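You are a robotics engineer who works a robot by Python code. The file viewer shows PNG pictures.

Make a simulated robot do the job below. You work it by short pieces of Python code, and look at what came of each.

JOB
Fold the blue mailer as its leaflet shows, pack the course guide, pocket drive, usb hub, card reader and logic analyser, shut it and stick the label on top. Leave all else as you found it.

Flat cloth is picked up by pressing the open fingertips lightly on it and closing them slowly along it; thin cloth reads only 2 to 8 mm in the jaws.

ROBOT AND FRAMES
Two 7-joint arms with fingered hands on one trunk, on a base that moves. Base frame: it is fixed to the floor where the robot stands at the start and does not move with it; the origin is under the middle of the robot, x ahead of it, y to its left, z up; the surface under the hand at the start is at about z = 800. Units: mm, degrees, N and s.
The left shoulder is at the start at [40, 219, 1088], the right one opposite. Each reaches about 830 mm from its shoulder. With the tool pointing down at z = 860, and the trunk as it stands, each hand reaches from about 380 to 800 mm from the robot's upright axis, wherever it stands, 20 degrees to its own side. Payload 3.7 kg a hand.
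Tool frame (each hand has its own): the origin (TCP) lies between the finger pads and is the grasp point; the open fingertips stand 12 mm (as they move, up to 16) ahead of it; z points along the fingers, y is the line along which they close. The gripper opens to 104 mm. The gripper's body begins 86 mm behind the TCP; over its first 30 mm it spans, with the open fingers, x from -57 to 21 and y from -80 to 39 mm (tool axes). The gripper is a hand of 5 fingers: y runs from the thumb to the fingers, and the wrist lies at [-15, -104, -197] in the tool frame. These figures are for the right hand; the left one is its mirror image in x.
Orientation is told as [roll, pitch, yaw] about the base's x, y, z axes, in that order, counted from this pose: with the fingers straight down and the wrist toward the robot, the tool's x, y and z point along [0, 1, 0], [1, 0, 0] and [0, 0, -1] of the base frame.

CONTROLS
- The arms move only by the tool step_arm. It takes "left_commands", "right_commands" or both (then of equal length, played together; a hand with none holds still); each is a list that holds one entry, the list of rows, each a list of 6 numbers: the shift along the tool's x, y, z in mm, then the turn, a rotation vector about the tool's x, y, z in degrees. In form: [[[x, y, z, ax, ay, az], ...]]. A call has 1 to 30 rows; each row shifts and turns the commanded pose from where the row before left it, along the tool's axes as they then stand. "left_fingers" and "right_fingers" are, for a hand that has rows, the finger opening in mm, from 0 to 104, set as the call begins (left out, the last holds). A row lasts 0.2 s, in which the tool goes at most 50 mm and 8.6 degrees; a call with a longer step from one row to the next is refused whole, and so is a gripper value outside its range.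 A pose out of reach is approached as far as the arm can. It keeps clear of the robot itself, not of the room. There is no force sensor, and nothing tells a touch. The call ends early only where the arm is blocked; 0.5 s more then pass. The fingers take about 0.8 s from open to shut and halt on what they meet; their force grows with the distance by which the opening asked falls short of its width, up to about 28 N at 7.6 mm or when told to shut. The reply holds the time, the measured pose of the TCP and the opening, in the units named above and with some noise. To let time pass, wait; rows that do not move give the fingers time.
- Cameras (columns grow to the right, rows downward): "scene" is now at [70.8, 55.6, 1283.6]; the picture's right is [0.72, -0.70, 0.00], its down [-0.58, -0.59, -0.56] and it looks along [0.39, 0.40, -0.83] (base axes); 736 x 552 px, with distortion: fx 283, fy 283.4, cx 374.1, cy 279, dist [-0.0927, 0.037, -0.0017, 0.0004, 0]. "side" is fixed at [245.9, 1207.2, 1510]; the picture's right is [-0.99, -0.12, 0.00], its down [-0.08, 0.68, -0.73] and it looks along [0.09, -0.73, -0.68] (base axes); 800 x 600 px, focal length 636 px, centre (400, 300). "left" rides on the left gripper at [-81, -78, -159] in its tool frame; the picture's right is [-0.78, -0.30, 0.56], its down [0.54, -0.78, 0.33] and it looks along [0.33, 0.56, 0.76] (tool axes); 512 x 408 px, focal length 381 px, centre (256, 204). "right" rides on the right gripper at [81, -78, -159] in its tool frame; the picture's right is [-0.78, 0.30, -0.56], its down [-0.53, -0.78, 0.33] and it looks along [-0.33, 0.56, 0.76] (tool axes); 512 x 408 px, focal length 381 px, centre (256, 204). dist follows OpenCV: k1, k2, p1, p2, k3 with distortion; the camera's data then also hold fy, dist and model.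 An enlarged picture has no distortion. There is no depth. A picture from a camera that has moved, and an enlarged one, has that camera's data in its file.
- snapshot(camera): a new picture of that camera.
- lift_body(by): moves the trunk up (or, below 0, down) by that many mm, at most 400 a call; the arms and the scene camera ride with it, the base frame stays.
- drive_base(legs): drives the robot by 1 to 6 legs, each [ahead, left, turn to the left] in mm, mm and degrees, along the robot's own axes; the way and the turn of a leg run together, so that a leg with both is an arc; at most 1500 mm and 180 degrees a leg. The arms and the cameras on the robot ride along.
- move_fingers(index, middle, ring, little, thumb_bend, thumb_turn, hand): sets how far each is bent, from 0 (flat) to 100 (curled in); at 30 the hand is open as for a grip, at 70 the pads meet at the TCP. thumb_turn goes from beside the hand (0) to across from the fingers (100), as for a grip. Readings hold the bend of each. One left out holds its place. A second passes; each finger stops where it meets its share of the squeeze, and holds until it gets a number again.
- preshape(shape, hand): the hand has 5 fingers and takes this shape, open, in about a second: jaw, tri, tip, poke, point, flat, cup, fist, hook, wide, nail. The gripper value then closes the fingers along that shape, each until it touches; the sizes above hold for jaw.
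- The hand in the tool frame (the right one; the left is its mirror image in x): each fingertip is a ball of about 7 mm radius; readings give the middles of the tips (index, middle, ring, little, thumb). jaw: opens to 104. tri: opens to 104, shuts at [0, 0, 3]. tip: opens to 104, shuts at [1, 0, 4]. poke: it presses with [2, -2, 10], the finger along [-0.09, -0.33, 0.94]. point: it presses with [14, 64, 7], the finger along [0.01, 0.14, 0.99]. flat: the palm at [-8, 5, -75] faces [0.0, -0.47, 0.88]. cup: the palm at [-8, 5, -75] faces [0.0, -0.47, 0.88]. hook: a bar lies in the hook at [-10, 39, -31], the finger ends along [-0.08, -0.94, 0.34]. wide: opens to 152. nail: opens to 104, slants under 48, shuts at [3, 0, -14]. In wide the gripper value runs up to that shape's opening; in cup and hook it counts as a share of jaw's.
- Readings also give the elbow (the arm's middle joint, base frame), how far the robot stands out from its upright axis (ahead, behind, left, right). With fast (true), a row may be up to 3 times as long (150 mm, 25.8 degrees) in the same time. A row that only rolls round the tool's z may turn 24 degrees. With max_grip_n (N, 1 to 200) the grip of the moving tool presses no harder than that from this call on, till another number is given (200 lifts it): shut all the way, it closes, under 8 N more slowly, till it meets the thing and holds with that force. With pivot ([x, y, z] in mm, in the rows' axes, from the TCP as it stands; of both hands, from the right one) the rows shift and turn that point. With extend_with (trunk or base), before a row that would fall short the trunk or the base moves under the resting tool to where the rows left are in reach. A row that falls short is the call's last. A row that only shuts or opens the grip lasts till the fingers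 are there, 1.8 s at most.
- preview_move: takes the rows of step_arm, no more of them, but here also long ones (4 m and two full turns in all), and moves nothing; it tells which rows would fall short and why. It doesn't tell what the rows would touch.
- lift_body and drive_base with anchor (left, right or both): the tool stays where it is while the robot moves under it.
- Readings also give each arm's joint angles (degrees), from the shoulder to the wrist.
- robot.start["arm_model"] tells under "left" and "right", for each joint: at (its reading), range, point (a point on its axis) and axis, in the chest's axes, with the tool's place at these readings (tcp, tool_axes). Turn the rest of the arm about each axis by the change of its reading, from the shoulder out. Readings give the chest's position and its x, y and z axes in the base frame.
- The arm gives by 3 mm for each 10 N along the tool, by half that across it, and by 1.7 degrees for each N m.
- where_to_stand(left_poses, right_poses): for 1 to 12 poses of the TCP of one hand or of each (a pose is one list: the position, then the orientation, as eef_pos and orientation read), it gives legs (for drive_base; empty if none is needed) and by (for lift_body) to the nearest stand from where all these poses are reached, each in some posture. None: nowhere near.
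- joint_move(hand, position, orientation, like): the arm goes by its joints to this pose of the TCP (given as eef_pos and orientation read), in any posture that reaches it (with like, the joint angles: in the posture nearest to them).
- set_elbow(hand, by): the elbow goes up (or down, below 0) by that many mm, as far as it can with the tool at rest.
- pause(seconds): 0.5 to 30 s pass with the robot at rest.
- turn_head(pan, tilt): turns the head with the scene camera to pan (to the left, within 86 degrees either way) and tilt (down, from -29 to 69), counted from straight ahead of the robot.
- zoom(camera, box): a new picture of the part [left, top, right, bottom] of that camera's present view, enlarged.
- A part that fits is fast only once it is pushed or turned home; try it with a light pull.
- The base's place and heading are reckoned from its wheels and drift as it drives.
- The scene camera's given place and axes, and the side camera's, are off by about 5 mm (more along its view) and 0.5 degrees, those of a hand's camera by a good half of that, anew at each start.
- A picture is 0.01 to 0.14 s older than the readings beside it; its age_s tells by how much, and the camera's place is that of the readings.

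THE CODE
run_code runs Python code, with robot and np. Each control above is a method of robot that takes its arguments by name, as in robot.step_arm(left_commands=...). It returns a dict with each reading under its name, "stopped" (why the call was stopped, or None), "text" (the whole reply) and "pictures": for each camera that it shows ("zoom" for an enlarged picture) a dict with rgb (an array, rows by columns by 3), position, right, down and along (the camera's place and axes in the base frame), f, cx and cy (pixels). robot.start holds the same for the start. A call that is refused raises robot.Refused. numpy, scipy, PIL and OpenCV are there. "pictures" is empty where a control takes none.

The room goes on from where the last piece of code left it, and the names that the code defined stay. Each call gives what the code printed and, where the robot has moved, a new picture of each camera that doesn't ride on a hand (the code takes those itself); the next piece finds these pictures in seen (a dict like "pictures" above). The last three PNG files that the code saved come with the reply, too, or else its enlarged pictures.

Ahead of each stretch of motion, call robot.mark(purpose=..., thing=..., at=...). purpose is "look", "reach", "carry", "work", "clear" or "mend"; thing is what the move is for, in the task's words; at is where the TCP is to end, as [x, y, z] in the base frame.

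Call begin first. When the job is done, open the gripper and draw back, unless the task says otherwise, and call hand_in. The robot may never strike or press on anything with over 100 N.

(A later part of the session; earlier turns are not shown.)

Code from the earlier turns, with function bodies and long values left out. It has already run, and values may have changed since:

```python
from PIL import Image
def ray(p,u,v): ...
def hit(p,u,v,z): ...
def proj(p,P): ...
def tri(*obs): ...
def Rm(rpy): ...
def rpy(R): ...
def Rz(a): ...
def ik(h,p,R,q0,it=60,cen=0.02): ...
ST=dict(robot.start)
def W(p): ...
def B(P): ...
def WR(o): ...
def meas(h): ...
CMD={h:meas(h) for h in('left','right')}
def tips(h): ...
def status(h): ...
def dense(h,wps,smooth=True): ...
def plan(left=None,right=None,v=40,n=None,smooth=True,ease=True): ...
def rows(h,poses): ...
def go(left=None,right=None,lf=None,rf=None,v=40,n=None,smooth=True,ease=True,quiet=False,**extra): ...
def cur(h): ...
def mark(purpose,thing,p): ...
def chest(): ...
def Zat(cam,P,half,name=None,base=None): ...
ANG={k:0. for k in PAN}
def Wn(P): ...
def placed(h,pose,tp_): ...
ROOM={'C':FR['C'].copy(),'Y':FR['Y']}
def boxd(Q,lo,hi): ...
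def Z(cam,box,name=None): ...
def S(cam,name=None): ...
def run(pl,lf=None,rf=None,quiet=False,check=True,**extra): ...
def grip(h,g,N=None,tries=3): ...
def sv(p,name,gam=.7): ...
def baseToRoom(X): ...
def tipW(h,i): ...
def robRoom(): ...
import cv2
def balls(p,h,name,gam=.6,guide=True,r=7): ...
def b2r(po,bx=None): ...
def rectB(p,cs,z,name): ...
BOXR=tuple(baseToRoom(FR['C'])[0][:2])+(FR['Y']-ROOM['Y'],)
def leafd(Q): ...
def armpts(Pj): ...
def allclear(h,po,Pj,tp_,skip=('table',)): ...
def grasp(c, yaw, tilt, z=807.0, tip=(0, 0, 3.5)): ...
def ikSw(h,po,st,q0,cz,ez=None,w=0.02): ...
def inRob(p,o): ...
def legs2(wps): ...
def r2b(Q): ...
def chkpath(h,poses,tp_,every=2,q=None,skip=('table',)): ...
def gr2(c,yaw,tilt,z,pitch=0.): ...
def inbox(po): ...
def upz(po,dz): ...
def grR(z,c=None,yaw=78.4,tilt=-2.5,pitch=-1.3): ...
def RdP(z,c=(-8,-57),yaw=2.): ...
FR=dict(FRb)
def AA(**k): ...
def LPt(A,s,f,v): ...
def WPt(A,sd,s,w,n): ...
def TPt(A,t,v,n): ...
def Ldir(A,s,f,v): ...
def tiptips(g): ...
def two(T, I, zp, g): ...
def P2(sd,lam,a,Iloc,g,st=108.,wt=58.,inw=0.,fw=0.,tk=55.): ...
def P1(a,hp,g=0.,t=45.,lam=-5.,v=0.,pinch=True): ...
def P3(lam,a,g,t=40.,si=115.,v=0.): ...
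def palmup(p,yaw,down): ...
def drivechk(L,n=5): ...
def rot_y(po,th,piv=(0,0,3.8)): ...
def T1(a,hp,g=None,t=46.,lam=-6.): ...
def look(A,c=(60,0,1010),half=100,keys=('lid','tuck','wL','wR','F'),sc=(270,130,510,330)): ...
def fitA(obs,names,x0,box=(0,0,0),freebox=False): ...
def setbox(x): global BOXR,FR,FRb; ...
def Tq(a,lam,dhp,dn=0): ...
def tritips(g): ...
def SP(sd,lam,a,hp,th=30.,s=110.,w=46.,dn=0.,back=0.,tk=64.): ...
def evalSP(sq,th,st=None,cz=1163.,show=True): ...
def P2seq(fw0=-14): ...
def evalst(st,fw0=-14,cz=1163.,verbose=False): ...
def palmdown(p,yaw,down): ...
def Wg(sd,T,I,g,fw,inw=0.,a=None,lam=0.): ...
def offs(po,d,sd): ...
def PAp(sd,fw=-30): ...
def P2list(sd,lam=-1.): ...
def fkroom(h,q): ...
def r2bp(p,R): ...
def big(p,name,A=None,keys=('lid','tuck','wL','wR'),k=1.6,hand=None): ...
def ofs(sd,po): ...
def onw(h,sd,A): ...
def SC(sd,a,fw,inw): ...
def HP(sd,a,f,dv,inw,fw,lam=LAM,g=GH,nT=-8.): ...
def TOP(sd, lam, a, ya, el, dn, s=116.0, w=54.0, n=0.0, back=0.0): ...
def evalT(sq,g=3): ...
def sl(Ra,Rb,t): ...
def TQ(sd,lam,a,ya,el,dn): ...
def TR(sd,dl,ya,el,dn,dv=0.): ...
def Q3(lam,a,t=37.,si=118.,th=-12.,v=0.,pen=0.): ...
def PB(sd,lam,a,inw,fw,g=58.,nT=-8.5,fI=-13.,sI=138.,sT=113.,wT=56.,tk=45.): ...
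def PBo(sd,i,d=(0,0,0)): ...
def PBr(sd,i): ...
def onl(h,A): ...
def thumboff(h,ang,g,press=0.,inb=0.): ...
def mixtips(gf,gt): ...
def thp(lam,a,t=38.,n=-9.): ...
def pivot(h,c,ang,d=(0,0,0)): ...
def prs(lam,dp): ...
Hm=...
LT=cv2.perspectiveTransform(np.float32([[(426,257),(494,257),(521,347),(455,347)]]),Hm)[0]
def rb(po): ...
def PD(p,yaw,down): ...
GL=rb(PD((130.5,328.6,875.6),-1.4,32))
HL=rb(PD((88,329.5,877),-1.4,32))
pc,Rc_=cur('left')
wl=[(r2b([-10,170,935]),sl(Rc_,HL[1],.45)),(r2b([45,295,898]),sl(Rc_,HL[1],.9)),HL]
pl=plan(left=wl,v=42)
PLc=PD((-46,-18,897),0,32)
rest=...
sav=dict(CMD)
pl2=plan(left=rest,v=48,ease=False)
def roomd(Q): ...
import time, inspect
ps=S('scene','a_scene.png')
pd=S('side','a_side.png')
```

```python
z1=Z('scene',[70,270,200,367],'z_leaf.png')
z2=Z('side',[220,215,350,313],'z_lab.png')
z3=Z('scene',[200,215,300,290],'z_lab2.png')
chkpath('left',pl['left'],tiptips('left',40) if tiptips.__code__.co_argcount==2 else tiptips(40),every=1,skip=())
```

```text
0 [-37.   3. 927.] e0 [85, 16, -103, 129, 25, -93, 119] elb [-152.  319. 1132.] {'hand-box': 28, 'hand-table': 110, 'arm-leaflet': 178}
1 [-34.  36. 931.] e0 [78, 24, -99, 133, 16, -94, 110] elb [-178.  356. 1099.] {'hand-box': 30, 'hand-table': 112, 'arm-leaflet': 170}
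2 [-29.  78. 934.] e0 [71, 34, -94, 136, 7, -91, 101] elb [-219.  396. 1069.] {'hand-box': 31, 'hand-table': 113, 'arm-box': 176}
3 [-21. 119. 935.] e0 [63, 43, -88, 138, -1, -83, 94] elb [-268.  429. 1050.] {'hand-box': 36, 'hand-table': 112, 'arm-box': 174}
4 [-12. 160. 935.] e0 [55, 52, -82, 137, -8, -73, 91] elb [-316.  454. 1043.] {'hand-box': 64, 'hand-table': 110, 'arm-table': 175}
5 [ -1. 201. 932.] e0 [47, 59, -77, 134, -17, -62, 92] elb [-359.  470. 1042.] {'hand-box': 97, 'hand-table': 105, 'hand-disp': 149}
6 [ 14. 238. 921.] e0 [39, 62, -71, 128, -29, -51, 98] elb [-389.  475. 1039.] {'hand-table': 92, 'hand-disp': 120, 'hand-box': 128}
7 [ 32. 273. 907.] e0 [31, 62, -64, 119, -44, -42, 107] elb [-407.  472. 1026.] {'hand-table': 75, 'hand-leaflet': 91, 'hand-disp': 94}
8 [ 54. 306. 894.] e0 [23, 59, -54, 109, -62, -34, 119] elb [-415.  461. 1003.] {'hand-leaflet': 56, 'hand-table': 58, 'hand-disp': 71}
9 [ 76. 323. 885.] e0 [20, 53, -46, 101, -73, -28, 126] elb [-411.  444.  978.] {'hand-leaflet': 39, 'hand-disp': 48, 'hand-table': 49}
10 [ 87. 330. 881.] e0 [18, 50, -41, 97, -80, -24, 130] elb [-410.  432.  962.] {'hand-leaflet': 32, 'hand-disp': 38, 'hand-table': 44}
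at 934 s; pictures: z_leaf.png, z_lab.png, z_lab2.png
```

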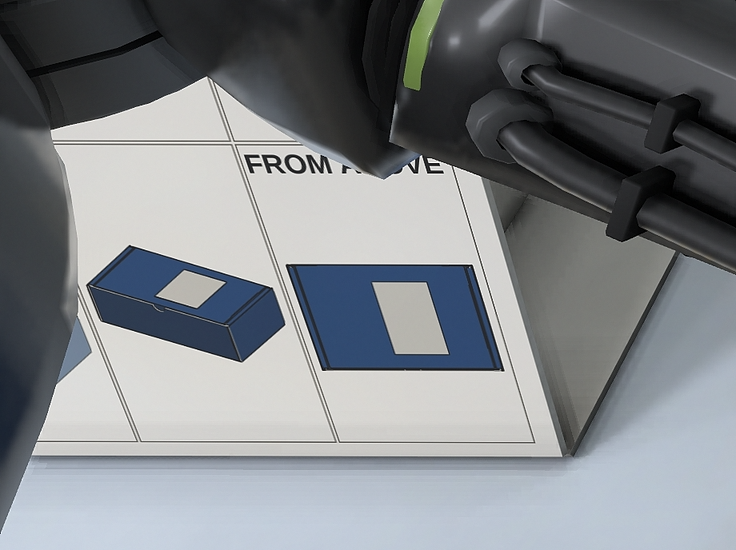

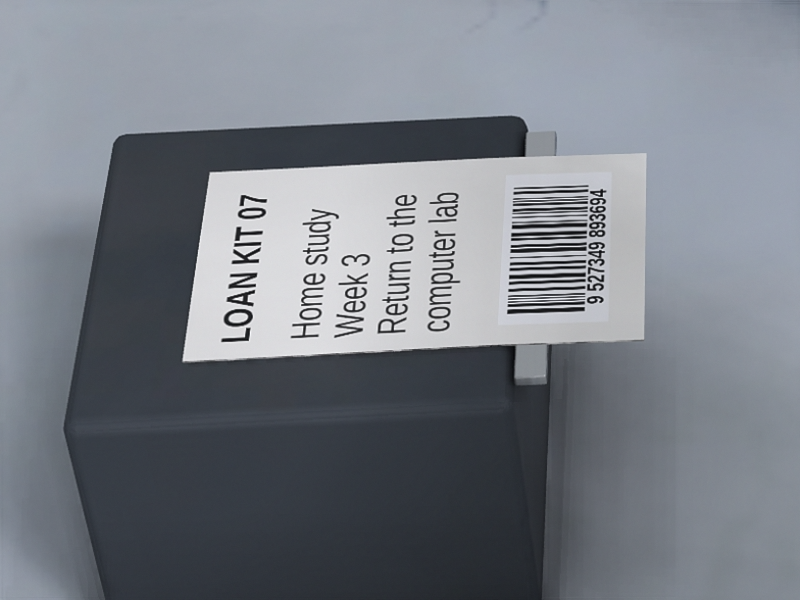

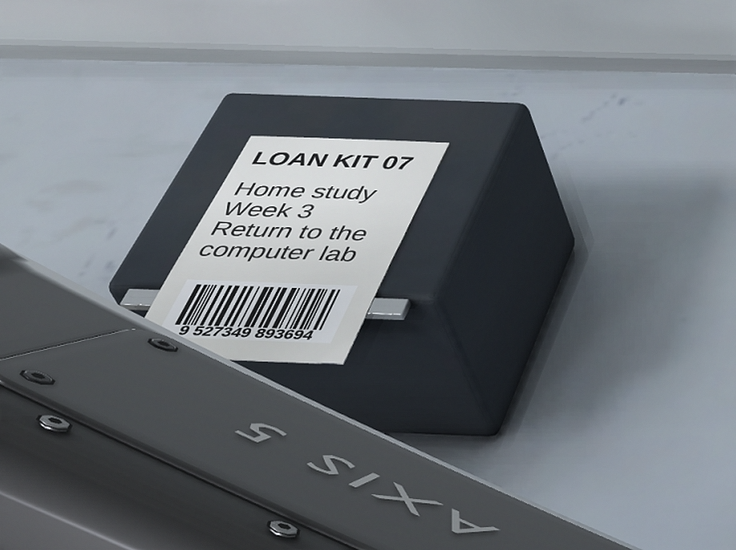

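```python
print(ROOM,FR,robRoom())
```

```text
{'C': array([421.4,  89.1,   0. ]), 'Y': np.float64(12.49337239543693)} {'C': array([456.1,  72. ,   0. ]), 'Y': np.float64(23.295690376487226)} (array([-437.6,  -32.5]), np.float64(11.80662760456307))
at 934 s; pictures: none, as the robot has not moved
```

```python
def roomToBase(Q): return np.atleast_2d(Q)@Rz(ROOM['Y']).T+ROOM['C']
# sample leaflet surface
g=np.array(np.meshgrid(np.arange(-200,200,6.),np.arange(330,900,6.),np.arange(800,1150,6.))).reshape(3,-1).T
d=leafd(g);pts=g[d<2]
print(pts.min(0),pts.max(0))
for cam,p in (('side',pd),('scene',ps)):
    im=(255*(np.asarray(p['rgb'])/255.)**.7).astype(np.uint8).copy()
    e=pts[pts[:,1]<pts[:,1].min()+3]
    for u,v in proj(p,roomToBase(e)): cv2.circle(im,(int(u),int(v)),1,(255,0,0),-1)
    for u,v in proj(p,roomToBase([(231.6,364.5,876),(230,288,876),(116.3,290.6,876),(117.9,367,876)])): cv2.circle(im,(int(u),int(v)),2,(0,255,0),-1)
    Image.fromarray(im).save('o_%s.png'%cam)
```

```text
[-86. 420. 800.] [ 118.  846. 1070.]
at 934 s; pictures: o_side.png, o_scene.png
```

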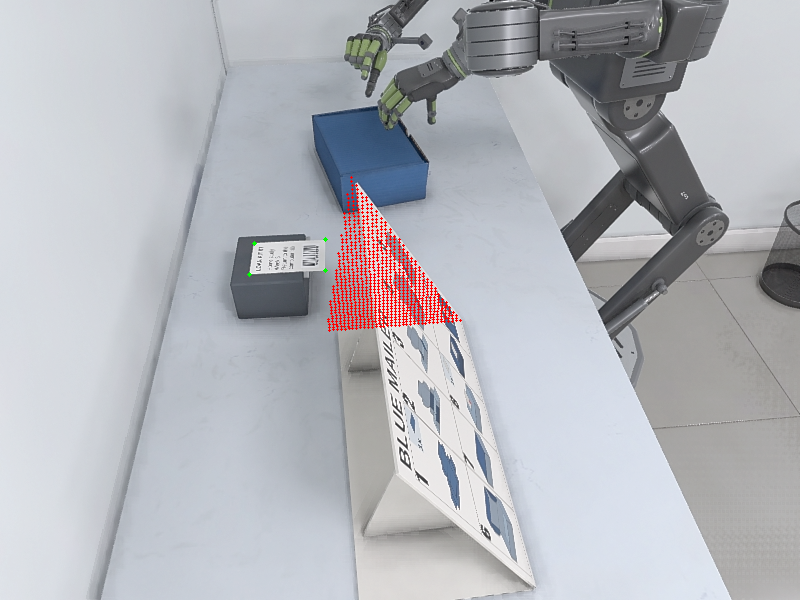

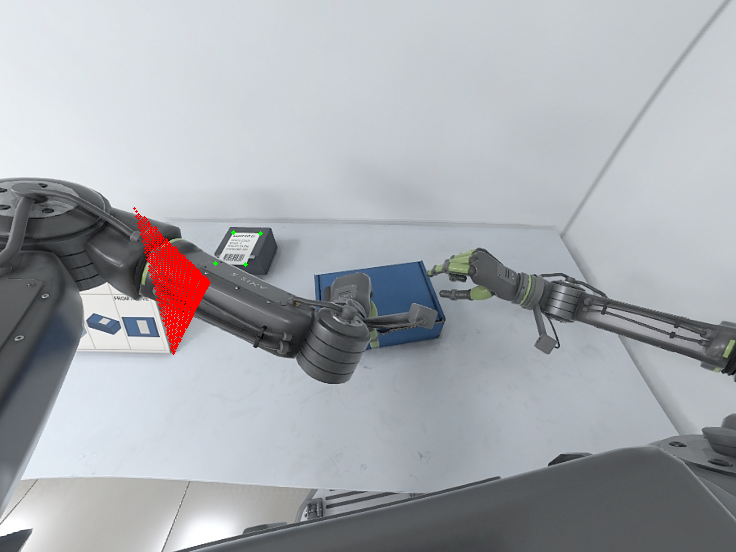

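```python
mark('reach','label',GL[0])
r=run(pl,lf=40)
p1=S('left');balls(p1,'left','l1.png',guide=False)
z2=Z('side',[220,190,420,340],'z_lab.png')
```

```text
left: tcp[119.5 336.7 879.2] rpy[  0.5 -58.  -12.6] d(meas-cmd)[-2.2 -0.2 -2.2] dang[ 0.3 -0.1  0. ] gap 39.5 q[  73.   56. -120.   98.  -62.  -58.  146.] elbow[-249.  558. 1097.]
   index [136.7 332.3 900.2] mid [ 80.5 354.2 901.3] thumb [107.5 339.8 853.6] | tool [-0.5, 27.2, 3.9] [0.4, -28.3, 3.1]
at 936 s; pictures: scene, side, l1.png, z_lab.png
```

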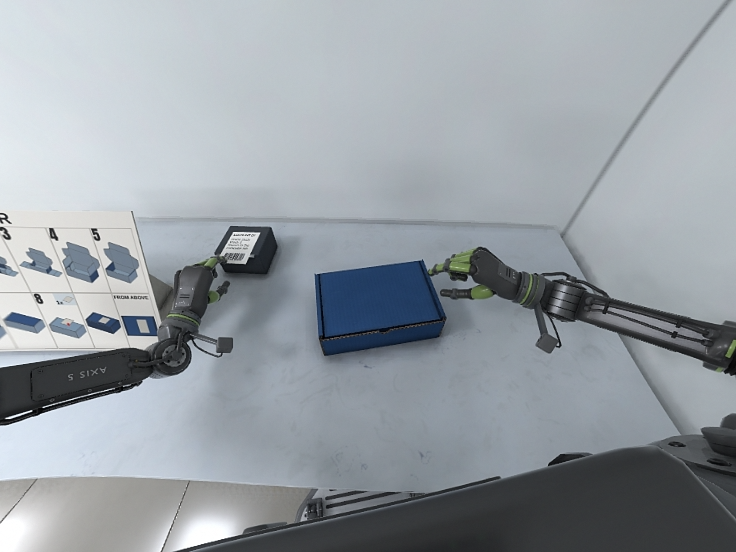

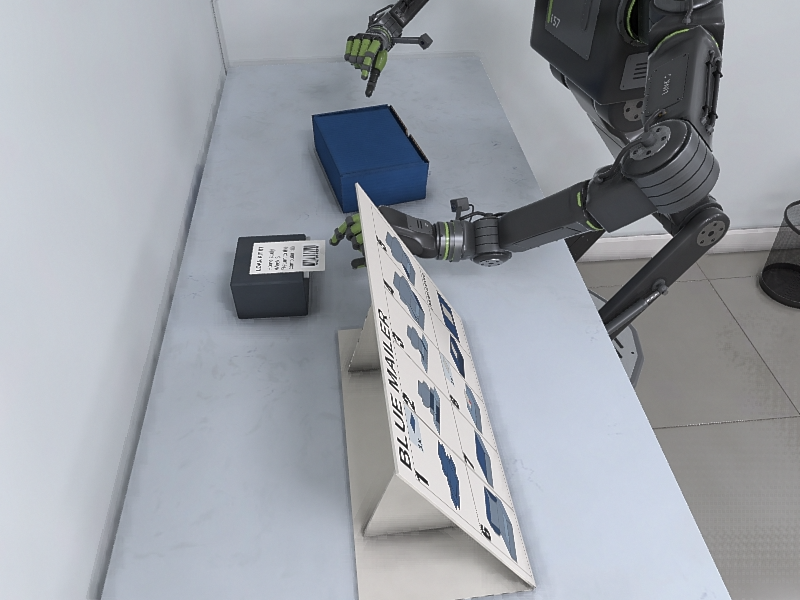

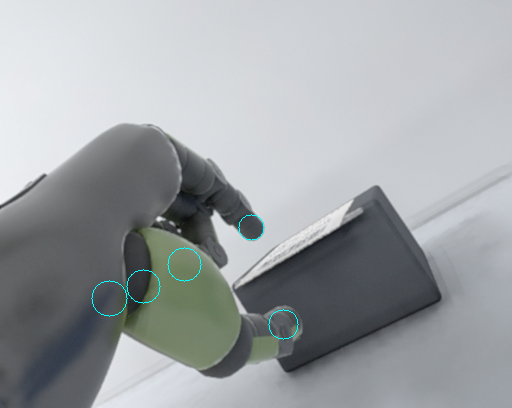

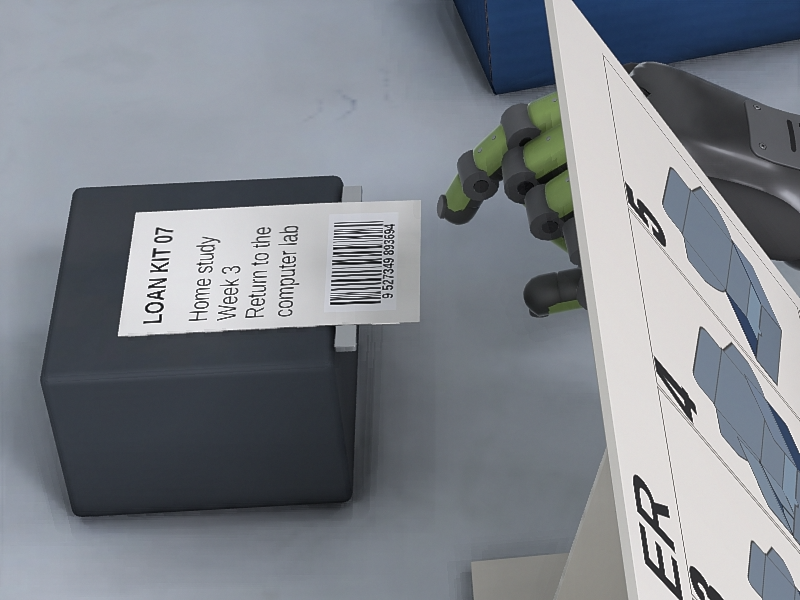

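```python
zl=Z('left',[220,170,400,313.4]);sv(zl,'zl.png',.9)
zs=Z('scene',[295,245,465,372.5]);sv(zs,'zs.png',.6)
zs2=Z('scene',[190,215,290,290]);sv(zs2,'zs2.png',.8)
LC=roomToBase([(231.6,364.5,876),(230,288,876),(116.3,290.6,876),(117.9,367,876)])
print(proj(zl,LC),proj(zs2,LC),proj(z2,LC))
```

```text
[[164.7 215.3]
 [373.6  83.9]
 [329.1 154.1]
 [ 29.7 338. ]] [[326.  131.4]
 [524.7 138. ]
 [418.8 355.7]
 [198.8 347.5]] [[119.1 337.8]
 [136.3 213.2]
 [421.5 199.2]
 [420.8 322. ]]
at 936 s; pictures: zl.png, zs.png, zs2.png
```

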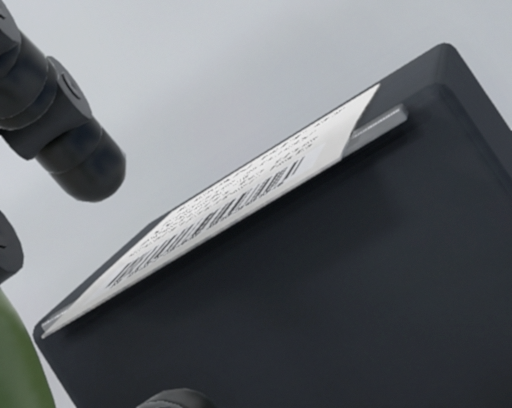

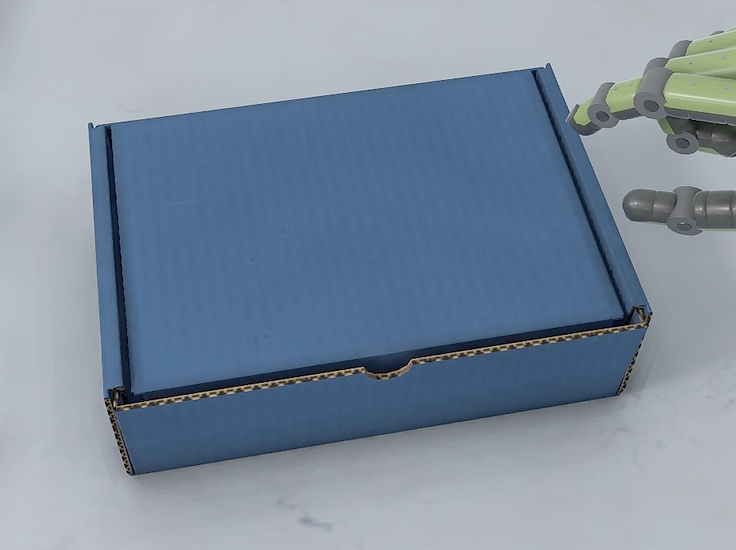

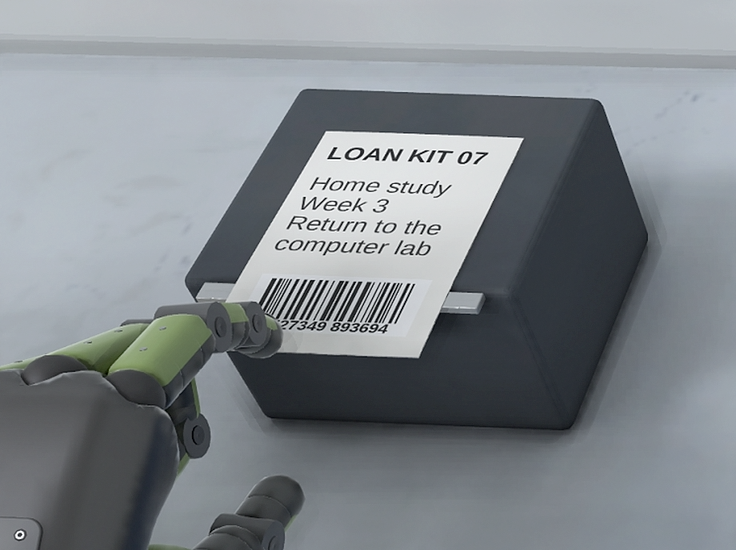

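```python
for nm,a,b,c in (('nearR',(341,158),(420,359),(421,200)),('farR',(380,83),(524,138),(135,212)),('farL',(170,212),(325,131),(118,336))):
    X,e=tri((zl,*a),(zs2,*b),(z2,*c));print(nm,baseToRoom(X),e)
    X,e=tri((zl,*a),(zs2,*b));print('  ',baseToRoom(X),e)
X,e=tri((zl,42,337),(z2,420,322));print('nearL',baseToRoom(X),e)
Q=rectB(zs,[(112,125),(533,70),(625,316),(132,394)],880,'lid');print(Q)
# tip positions as seen
for i,uv,uv2 in ((0,(262,338),(458,208)),(4,(278,500),(546,290))):
    X,e=tri((zs2,*uv),(z2,*uv2));print(i,baseToRoom(X),e,baseToRoom(tipW('left',i)))
```

```text
nearR [[116.2 289.7 874.6]] [0.8, 0.9, 0.4]
   [[115.8 289.7 874.6]] [0.8, 0.8]
farR [[230.2 287.2 875.8]] [1.0, 1.1, 0.4]
   [[229.7 287.2 875.8]] [1.0, 1.0]
farL [[231.8 363.6 876.2]] [1.1, 1.1, 0.2]
   [[231.1 363.3 876.4]] [1.1, 1.1]
nearL [[118.3 364.8 874.6]] [0.2, 0.2]
lid centre [ -1.   -0.7 880. ] edges [231.4 161.9 229.2 162.4] dirs [ -89.  -179.7   91.1    1.1]
[[  78.   116.   880. ]
 [  82.1 -115.4  880. ]
 [ -79.8 -116.3  880. ]
 [ -84.3  112.8  880. ]]
0 [[100.8 328.6 899.7]] [0.2, 0.2] [[102.2 327.9 900.2]]
4 [[ 68.6 328.9 856. ]] [0.5, 0.5] [[ 72.1 329.7 853.6]]
at 936 s; pictures: none, as the robot has not moved
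```

```python
GL=rb(PD((131,327.3,876.5),-1.4,32))
print(GL[0],rpy(GL[1]))
mark('reach','label',GL[0])
go(left=[GL],lf=26,v=20)
print(baseToRoom(tipW('left',0)),baseToRoom(tipW('left',4)))
zl=Z('left',[220,190,400,333.4]);balls(zl,'left','zl.png',gam=.8,guide=False)
z2=Z('side',[220,190,420,340],'z_lab.png')
```

```text
[163.5 326.7 880.9] [ -0.  -58.  -12.2]
left: tcp[162.3 327.3 882.2] rpy[  0.3 -57.8 -12.6] d(meas-cmd)[-1.3  0.6  1.3] dang[ 0.2  0.2 -0.1] gap 26.2 q[  74.   50. -118.   89.  -60.  -55.  148.] elbow[-221.  536. 1090.]
   index [173.6 323.6 895. ] mid [123.5 344.9 904.4] thumb [154.8 329.1 865.9] | tool [-1.1, 17.2, 3.2] [0.1, -17.9, 2.2]
[[140.1 326.2 895. ]] [[120.6 328.  865.9]]
at 937 s; pictures: scene, side, zl.png, z_lab.png
```

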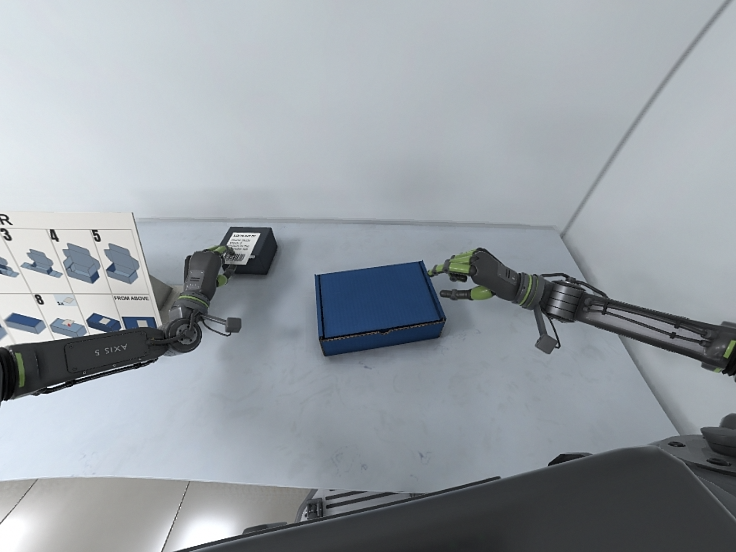

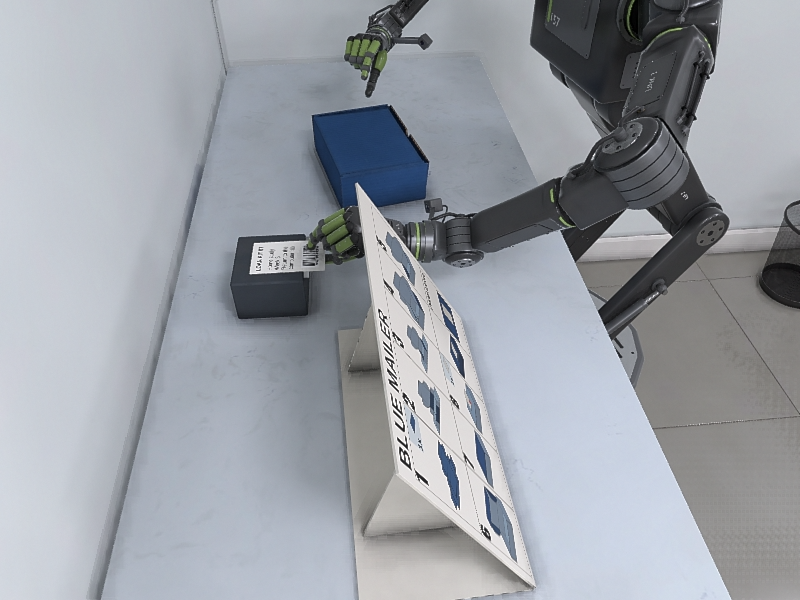

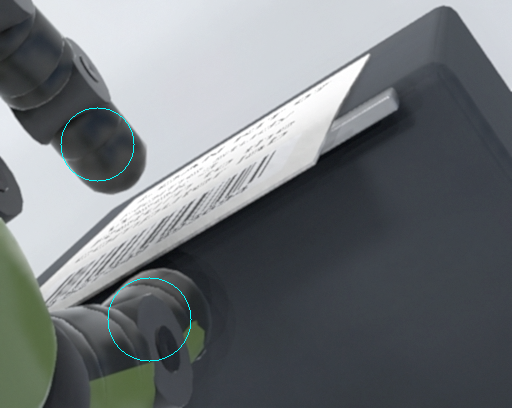

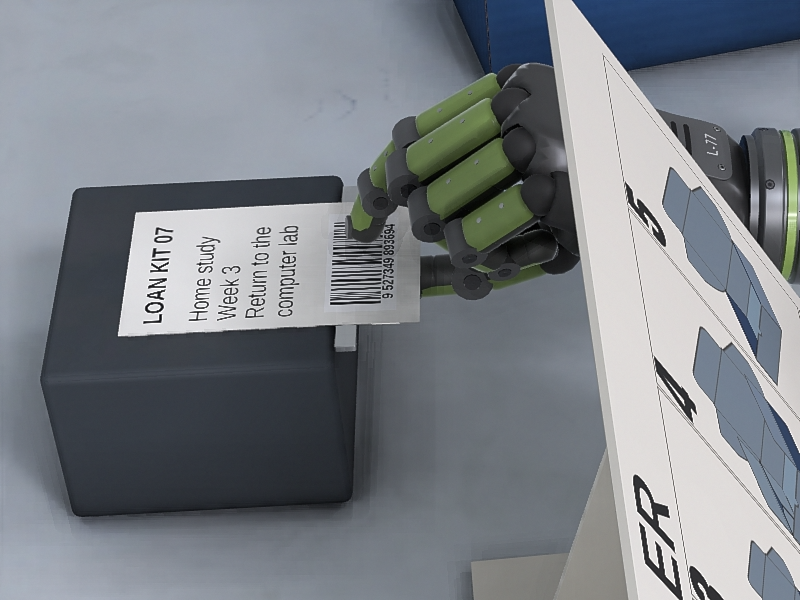

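```python
G2=rb(PD((132,327.3,874),-1.4,32))
mark('reach','label',G2[0])
go(left=[G2],lf=0,n=3,max_grip_n=10)
grip('left',0)
print(baseToRoom(tipW('left',0)),baseToRoom(tipW('left',4)))
zl=Z('left',[220,190,400,333.4]);balls(zl,'left','zl.png',gam=.8,guide=False)
z2=Z('side',[220,190,420,340],'z_lab.png')
```

```text
left: tcp[163.1 328.1 882.5] rpy[  0.6 -58.4 -12.6] d(meas-cmd)[-1.5  1.6  4.1] dang[ 0.2 -0.5  0.1] gap 0.0 q[  73.   50. -118.   89.  -61.  -55.  149.] elbow[-221.  532. 1089.]
   index [167.9 325.1 883. ] mid [120.7 346.6 905.8] thumb [160.8 328.  874.8] | tool [-1.9, 3.2, 4.3] [-0.6, -7.7, 2.2]
left gap 0.0 t 939.7 [[-1.9, 3.2, 4.3], [9.7, -3.5, -56.9], [25.1, -5.9, -64.4], [36.5, -7.8, -69.5], [-0.6, -7.7, 2.2]]
[[134.2 326.6 883. ]] [[126.7 328.2 874.8]]
at 940 s; pictures: scene, side, zl.png, z_lab.png
```

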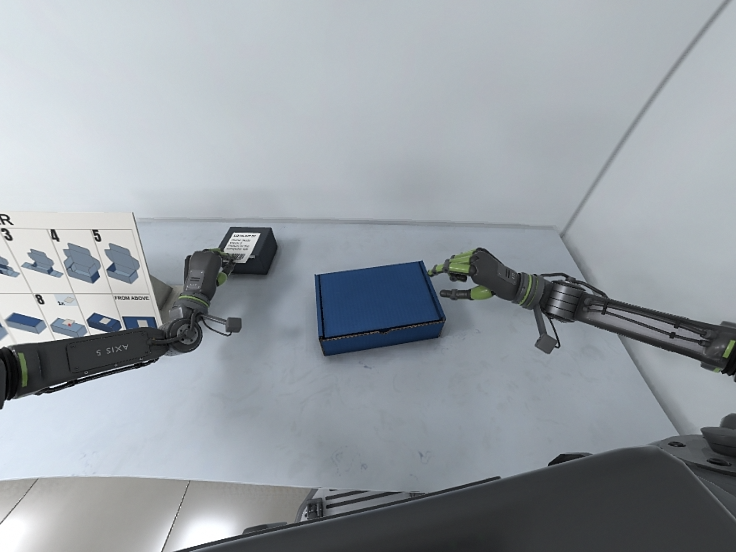

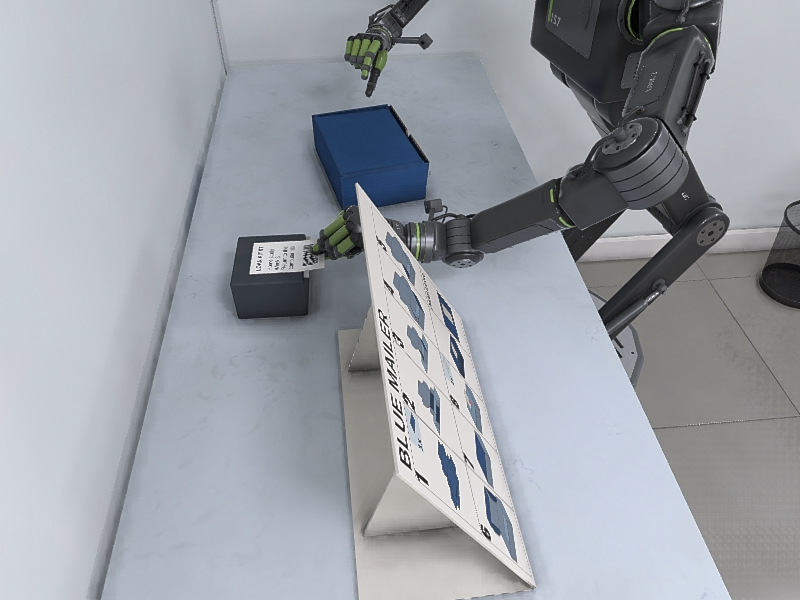

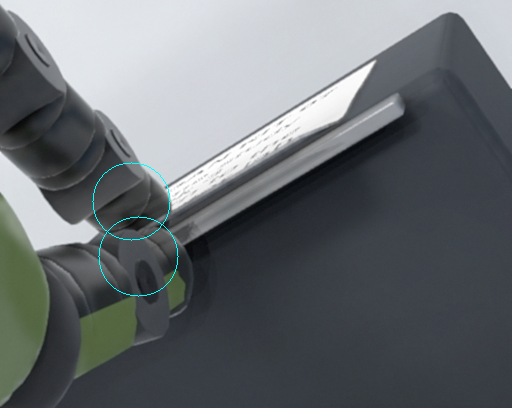

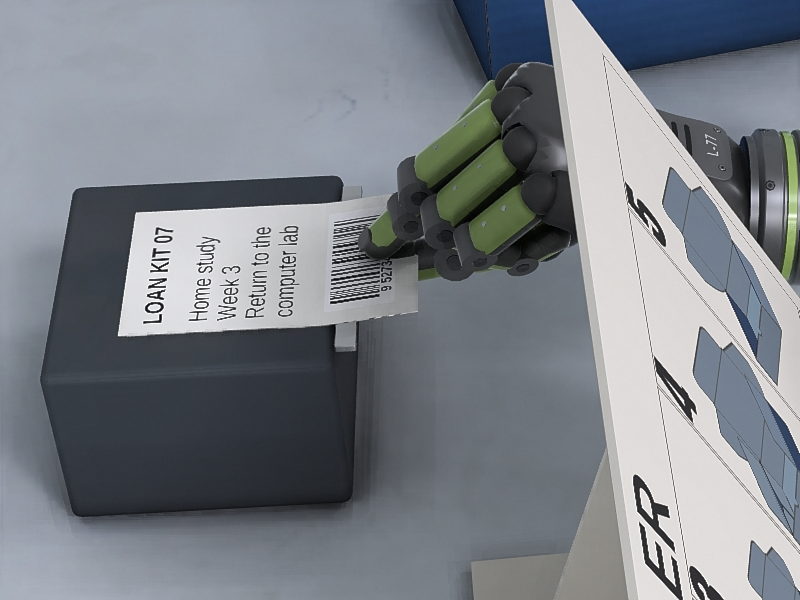

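```python
K1=rb(PD((142,327.1,908),-1.4,32));K2=rb(PD((152,326.8,942),-1.4,32))
mark('work','label',K2[0])
go(left=[K1],v=8,ease=False)
print(baseToRoom(tipW('left',0)),baseToRoom(tipW('left',4)))
zl=Z('left',[190,160,430,351.2]);balls(zl,'left','zl.png',gam=.8,guide=False)
z2=Z('side',[220,190,420,340],'z_lab.png')
```

```text
left: tcp[173.5 323.7 912. ] rpy[  0.5 -57.8 -12.6] d(meas-cmd)[-0.8 -0.7 -0.4] dang[0.3 0.1 0. ] gap 0.0 q[  79.   51. -118.   92.  -56.  -52.  145.] elbow[-220.  544. 1105.]
   index [178.  320.  912.2] mid [125.1 343.1 942. ] thumb [171.9 324.2 905.1] | tool [-2.7, 3.0, 4.3] [0.1, -6.7, 2.3]
[[145.1 323.5 912.2]] [[138.3 326.5 905.1]]
at 941 s; pictures: scene, side, zl.png, z_lab.png
```

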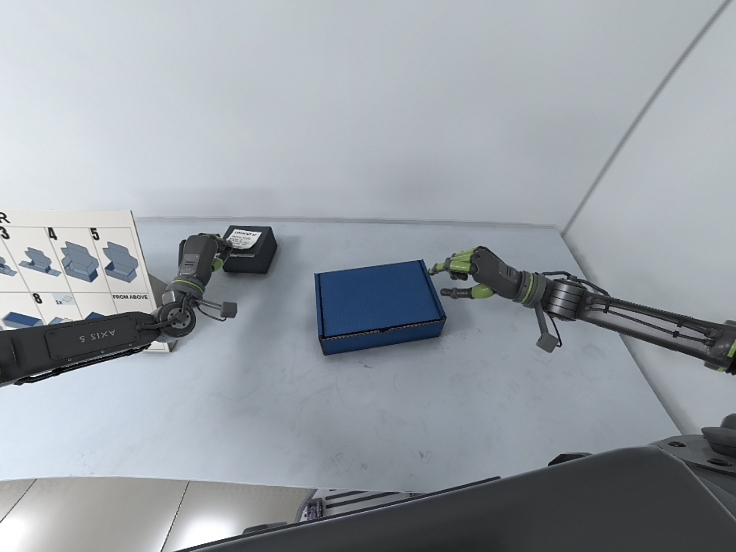

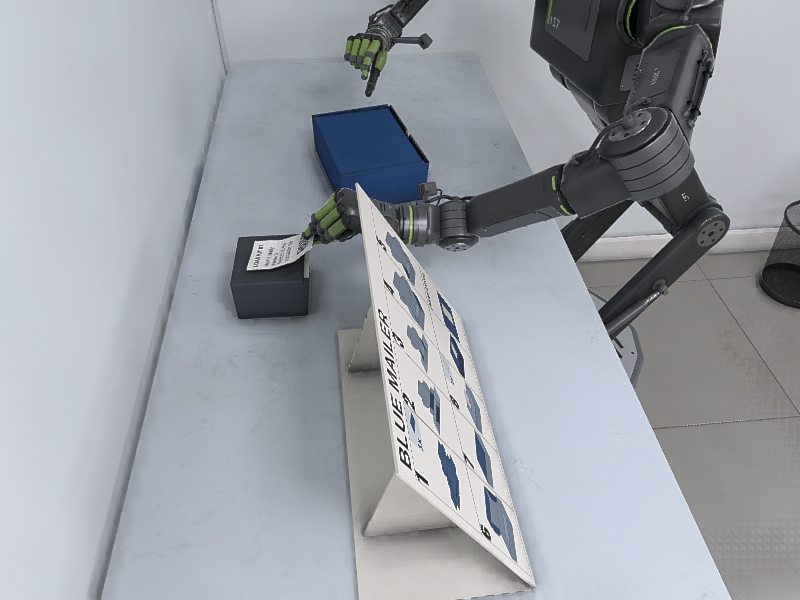

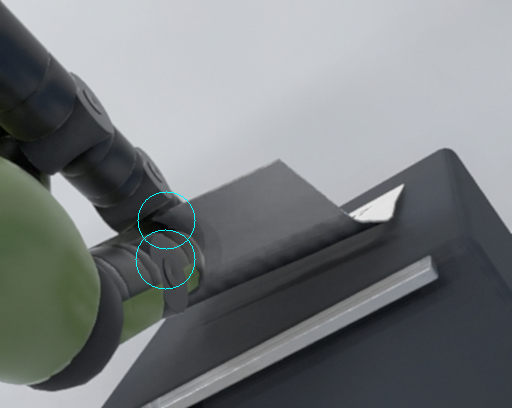

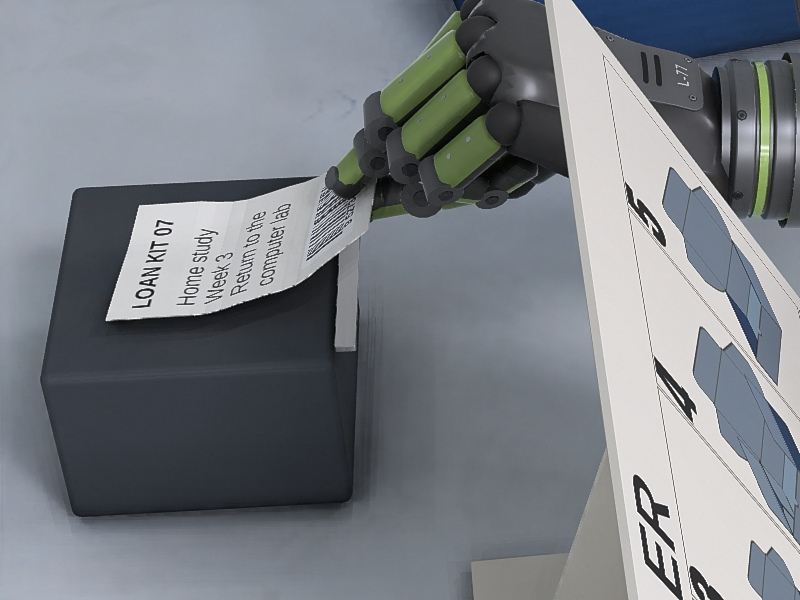

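```python
K2=rb(PD((138,318,955),-1.4,32))
mark('carry','label',K2[0])
go(left=[K2],v=14)
print(baseToRoom(tipW('left',0)),baseToRoom(tipW('left',4)))
zl=Z('left',[170,150,450,373.1]);balls(zl,'left','zl.png',gam=.8,guide=False)
z2=Z('side',[220,160,400,295],'z_lab.png')
zs2=Z('scene',[170,190,290,280]);sv(zs2,'zs2.png',.8)
```

```text
left: tcp[166.7 318.2 959.9] rpy[  0.5 -57.9 -12.5] d(meas-cmd)[-2.   1.9  0.5] dang[0.3 0.  0.1] gap 0.0 q[  84.   54. -117.   99.  -51.  -50.  139.] elbow[-230.  551. 1132.]
   index [171.3 314.4 960.1] mid [118.3 337.5 989.8] thumb [165.2 318.6 953. ] | tool [-2.7, 3.0, 4.3] [0.1, -6.7, 2.3]
[[139.5 316.8 960.1]] [[132.7 319.7 953. ]]
at 943 s; pictures: scene, side, zl.png, z_lab.png, zs2.png
```

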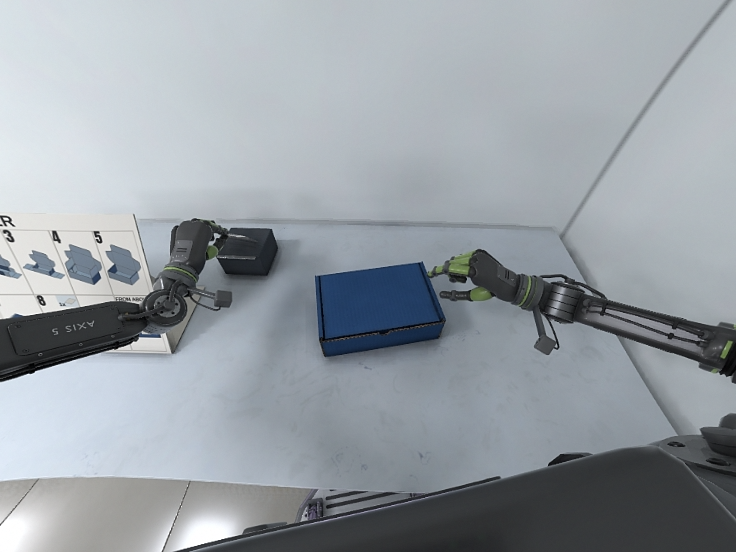

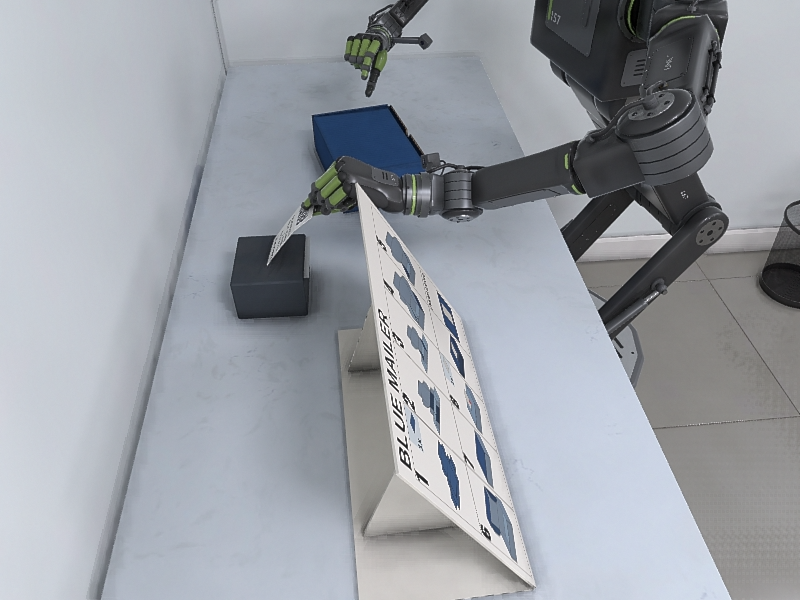

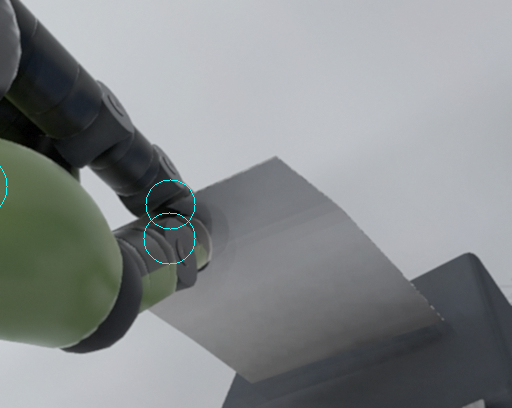

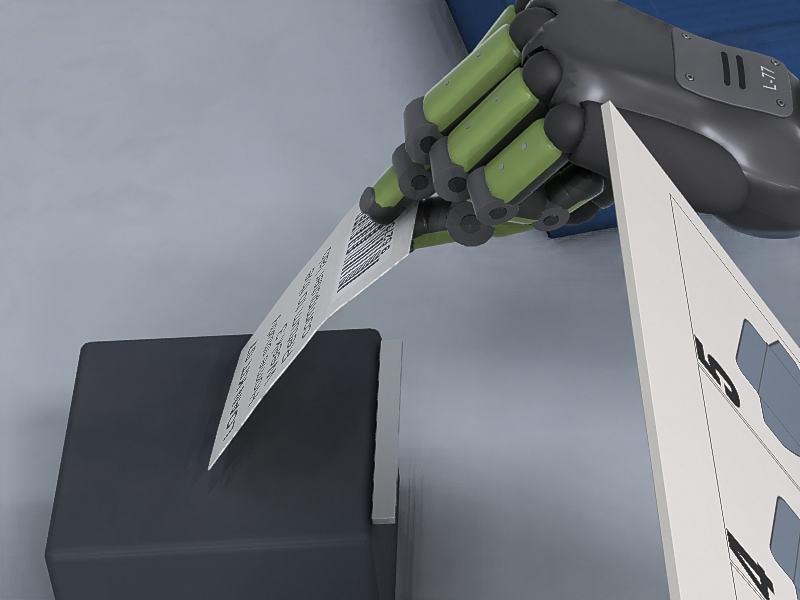

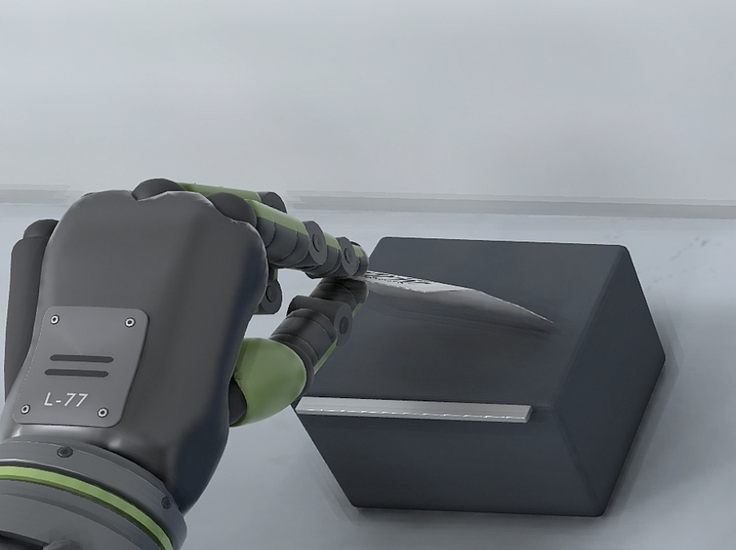

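```python
res={}
for nm,obs in (('nearR',[(zl,277,156),(zs2,465,288)]),('farR',[(zl,446,321),(zs2,556,323)]),('farR2',[(zl,446,321),(z2,250,338)]),('farL',[(zl,252,383),(z2,209,469)]),('kinkR',[(zl,336,203),(zs2,500,298)])):
    X,e=tri(*obs);res[nm]=X;print(nm,baseToRoom(X),e)
print(np.linalg.norm(res['farL']-res['farR']),np.linalg.norm(res['nearR']-res['farR']))
o,d=ray(z2,410,250)
ts=np.linspace(900,1200,3001);Xs=o+ts[:,None]*d;dd=np.linalg.norm(Xs-res['nearR'],axis=1)
for i in np.where(np.diff(np.sign(dd-76.2)))[0]: print('nearL cand',baseToRoom(Xs[i]))
```

```text
nearR [[133.3 278.3 954.7]] [4.3, 4.3]
farR [[198.4 281.2 874.9]] [1.8, 1.8]
farR2 [[193.9 277.9 877.6]] [2.2, 2.2]
farL [[204.8 354.5 882.2]] [0.8, 0.8]
kinkR [[152.2 276.9 933.3]] [3.4, 3.4]
73.98442616803334 102.94780458462503
nearL cand [[128.8 353.3 967.9]]
nearL cand [[136.  240.8 888.4]]
at 943 s; pictures: none, as the robot has not moved
```

```python
c_,Rc_=chest()
for down in (70,80,88):
  for yaw in (60,75,90):
    R=Rz(yaw)@Rm([0,-(90-down),0]);p=np.array([28,-20,887.])-R@[-11,104,-20]
    q,e,mg,Pj=ik('right',Rc_.T@(W(p)-c_),Rc_.T@WR(R),np.array(ST['right_joint angles']),it=80)
    Pr=baseToRoom(c_+Pj@Rc_.T)
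    print(down,yaw,np.round(p),'e%.0f'%e,np.round(q).astype(int).tolist(),'elb room',np.round(Pr[3]))
print([ (j['range']) for j in robot.start['arm_model']['right']['joints']] if 'joints' in robot.start['arm_model']['right'] else robot.start['arm_model']['right'])
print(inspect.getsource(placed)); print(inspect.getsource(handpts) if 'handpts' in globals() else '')
```

```text
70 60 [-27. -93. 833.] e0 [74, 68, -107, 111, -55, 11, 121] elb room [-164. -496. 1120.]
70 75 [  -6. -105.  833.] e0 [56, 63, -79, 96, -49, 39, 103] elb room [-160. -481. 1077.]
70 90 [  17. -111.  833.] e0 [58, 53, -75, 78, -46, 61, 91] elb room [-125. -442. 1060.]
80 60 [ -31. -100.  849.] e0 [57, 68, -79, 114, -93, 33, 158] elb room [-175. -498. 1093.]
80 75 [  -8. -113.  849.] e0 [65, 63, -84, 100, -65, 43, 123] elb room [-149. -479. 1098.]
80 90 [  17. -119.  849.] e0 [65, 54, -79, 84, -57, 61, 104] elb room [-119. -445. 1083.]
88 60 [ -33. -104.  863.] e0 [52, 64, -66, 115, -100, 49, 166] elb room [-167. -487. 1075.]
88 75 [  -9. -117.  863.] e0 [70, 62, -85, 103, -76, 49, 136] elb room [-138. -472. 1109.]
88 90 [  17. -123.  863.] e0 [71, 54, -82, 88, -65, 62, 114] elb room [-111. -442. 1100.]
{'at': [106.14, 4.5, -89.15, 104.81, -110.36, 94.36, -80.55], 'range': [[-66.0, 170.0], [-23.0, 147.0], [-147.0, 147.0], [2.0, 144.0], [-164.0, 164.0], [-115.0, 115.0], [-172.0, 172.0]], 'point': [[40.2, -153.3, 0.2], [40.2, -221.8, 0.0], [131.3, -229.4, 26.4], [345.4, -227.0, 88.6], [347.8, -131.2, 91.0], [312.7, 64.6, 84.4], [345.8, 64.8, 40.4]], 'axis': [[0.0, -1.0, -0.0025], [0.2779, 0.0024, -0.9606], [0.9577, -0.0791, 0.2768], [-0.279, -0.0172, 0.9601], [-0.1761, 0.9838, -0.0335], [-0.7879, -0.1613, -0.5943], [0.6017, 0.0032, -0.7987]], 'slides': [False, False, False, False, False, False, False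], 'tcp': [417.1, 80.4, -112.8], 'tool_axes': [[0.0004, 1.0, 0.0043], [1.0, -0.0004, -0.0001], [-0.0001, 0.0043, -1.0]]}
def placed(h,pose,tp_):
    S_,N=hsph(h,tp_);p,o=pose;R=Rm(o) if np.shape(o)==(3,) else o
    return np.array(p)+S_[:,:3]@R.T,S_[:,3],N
at 943 s; pictures: none, as the robot has not moved
```

```python
HOV=PD((-8,-17,985),4,32)
m1=rb(PD((118,285,985),0,32))
RW=(np.array([8,-192,918.]),Rz(82)@Rm([0,-12,0]))
pl=plan(left=[m1,HOV],right=[RW],v=38)
print(len(pl['left']))
kw={h+'_commands':[rows(h,ps)] for h,ps in pl.items()}
print(robot.preview_move(**kw)['text'][:500])
chkpath('left',pl['left'],tiptips(0),every=2,skip=())
chkpath('right',pl['right'],tiptips(44),every=3,skip=())
for (pa,Ra),(pb,Rb) in zip(pl['left'][-4:],pl['right'][-4:]):
    A_=placed('left',(pa,Ra),tiptips(0));B_=placed('right',(pb,Rb),tiptips(44))
    dd=np.linalg.norm(A_[0][:,None]-B_[0][None],axis=2)-A_[1][:,None]-B_[1][None];i,j=np.unravel_index(dd.argmin(),dd.shape);print(round(dd.min()),A_[2][i],B_[2][j])
```

```text
13
every row is in reach
left fingertips at the last pose, as now bent (base frame): [[459.0, 54.0, 990.0], [404.0, 38.0, 1019.0], [391.0, 49.0, 1020.0], [381.0, 57.0, 1022.0], [452.0, 52.0, 982.0]]
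right fingertips at the last pose, as now bent (base frame): [[530.0, -73.0, 922.0], [550.0, -113.0, 965.0], [567.0, -113.0, 973.0], [578.0, -112.0, 979.0], [545.0, -129.0, 911.0]]
0 [131. 310. 969.] e0 [66, 57, -93, 102, -50, -42, 127] elb [-324.  474. 1090.] {'hand-leaflet': 52, 'hand-disp': 74, 'arm-leaflet': 86}
2 [108. 260. 989.] e0 [53, 55, -76, 113, -39, -48, 104] elb [-331.  463. 1050.] {'hand-disp': 104, 'hand-leaflet': 106, 'hand-box': 124}
4 [ 86. 194. 989.] e0 [44, 44, -69, 120, -38, -61, 88] elb [-313.  425.  996.] {'hand-box': 100, 'arm-box': 123, 'arm-table': 128}
6 [ 66. 127. 989.] e0 [35, 29, -64, 121, -44, -70, 74] elb [-300.  357.  936.] {'arm-table': 68, 'hand-box': 84, 'arm-box': 99}
8 [ 48.  59. 989.] e0 [26, 12, -62, 118, -55, -73, 63] elb [-307.  265.  887.] {'arm-table': 19, 'hand-box': 83, 'arm-box': 111}
10 [ 32.  -9. 989.] e0 [21, -2, -65, 111, -67, -75, 60] elb [-316.  182.  873.] {'arm-table': 5, 'hand-box': 83, 'arm-box': 131}
12 [ 24. -43. 989.] e0 [20, -8, -67, 106, -71, -78, 60] elb [-316.  149.  876.] {'arm-table': 8, 'hand-box': 83, 'arm-box': 141}
0 [  23. -149.  935.] e0 [24, 76, -54, 107, 14, 39, 46] elb [-240. -529. 1086.] {'hand-box': 21, 'hand-table': 99, 'arm-table': 115}
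3 [  36. -165.  931.] e0 [37, 77, -60, 103, -8, 40, 69] elb [-227. -528. 1100.] {'hand-box': 33, 'hand-table': 101, 'arm-table': 154}
6 [  51. -183.  926.] e0 [49, 75, -64, 99, -30, 47, 90] elb [-208. -520. 1106.] {'hand-box': 49, 'hand-table': 101, 'arm-table': 191}
9 [  65. -200.  921.] e0 [60, 71, -68, 93, -45, 58, 103] elb [-181. -506. 1109.] {'hand-box': 44, 'hand-table': 101, 'arm-table': 224}
12 [  74. -211.  918.] e0 [67, 67, -72, 89, -53, 65, 107] elb [-161. -493. 1114.] {'hand-box': 45, 'hand-table': 102, 'hand-back': 239}
170 cam index
151 thumb index
133 thumb index
126 thumb index
at 943 s; pictures: scene, side
```

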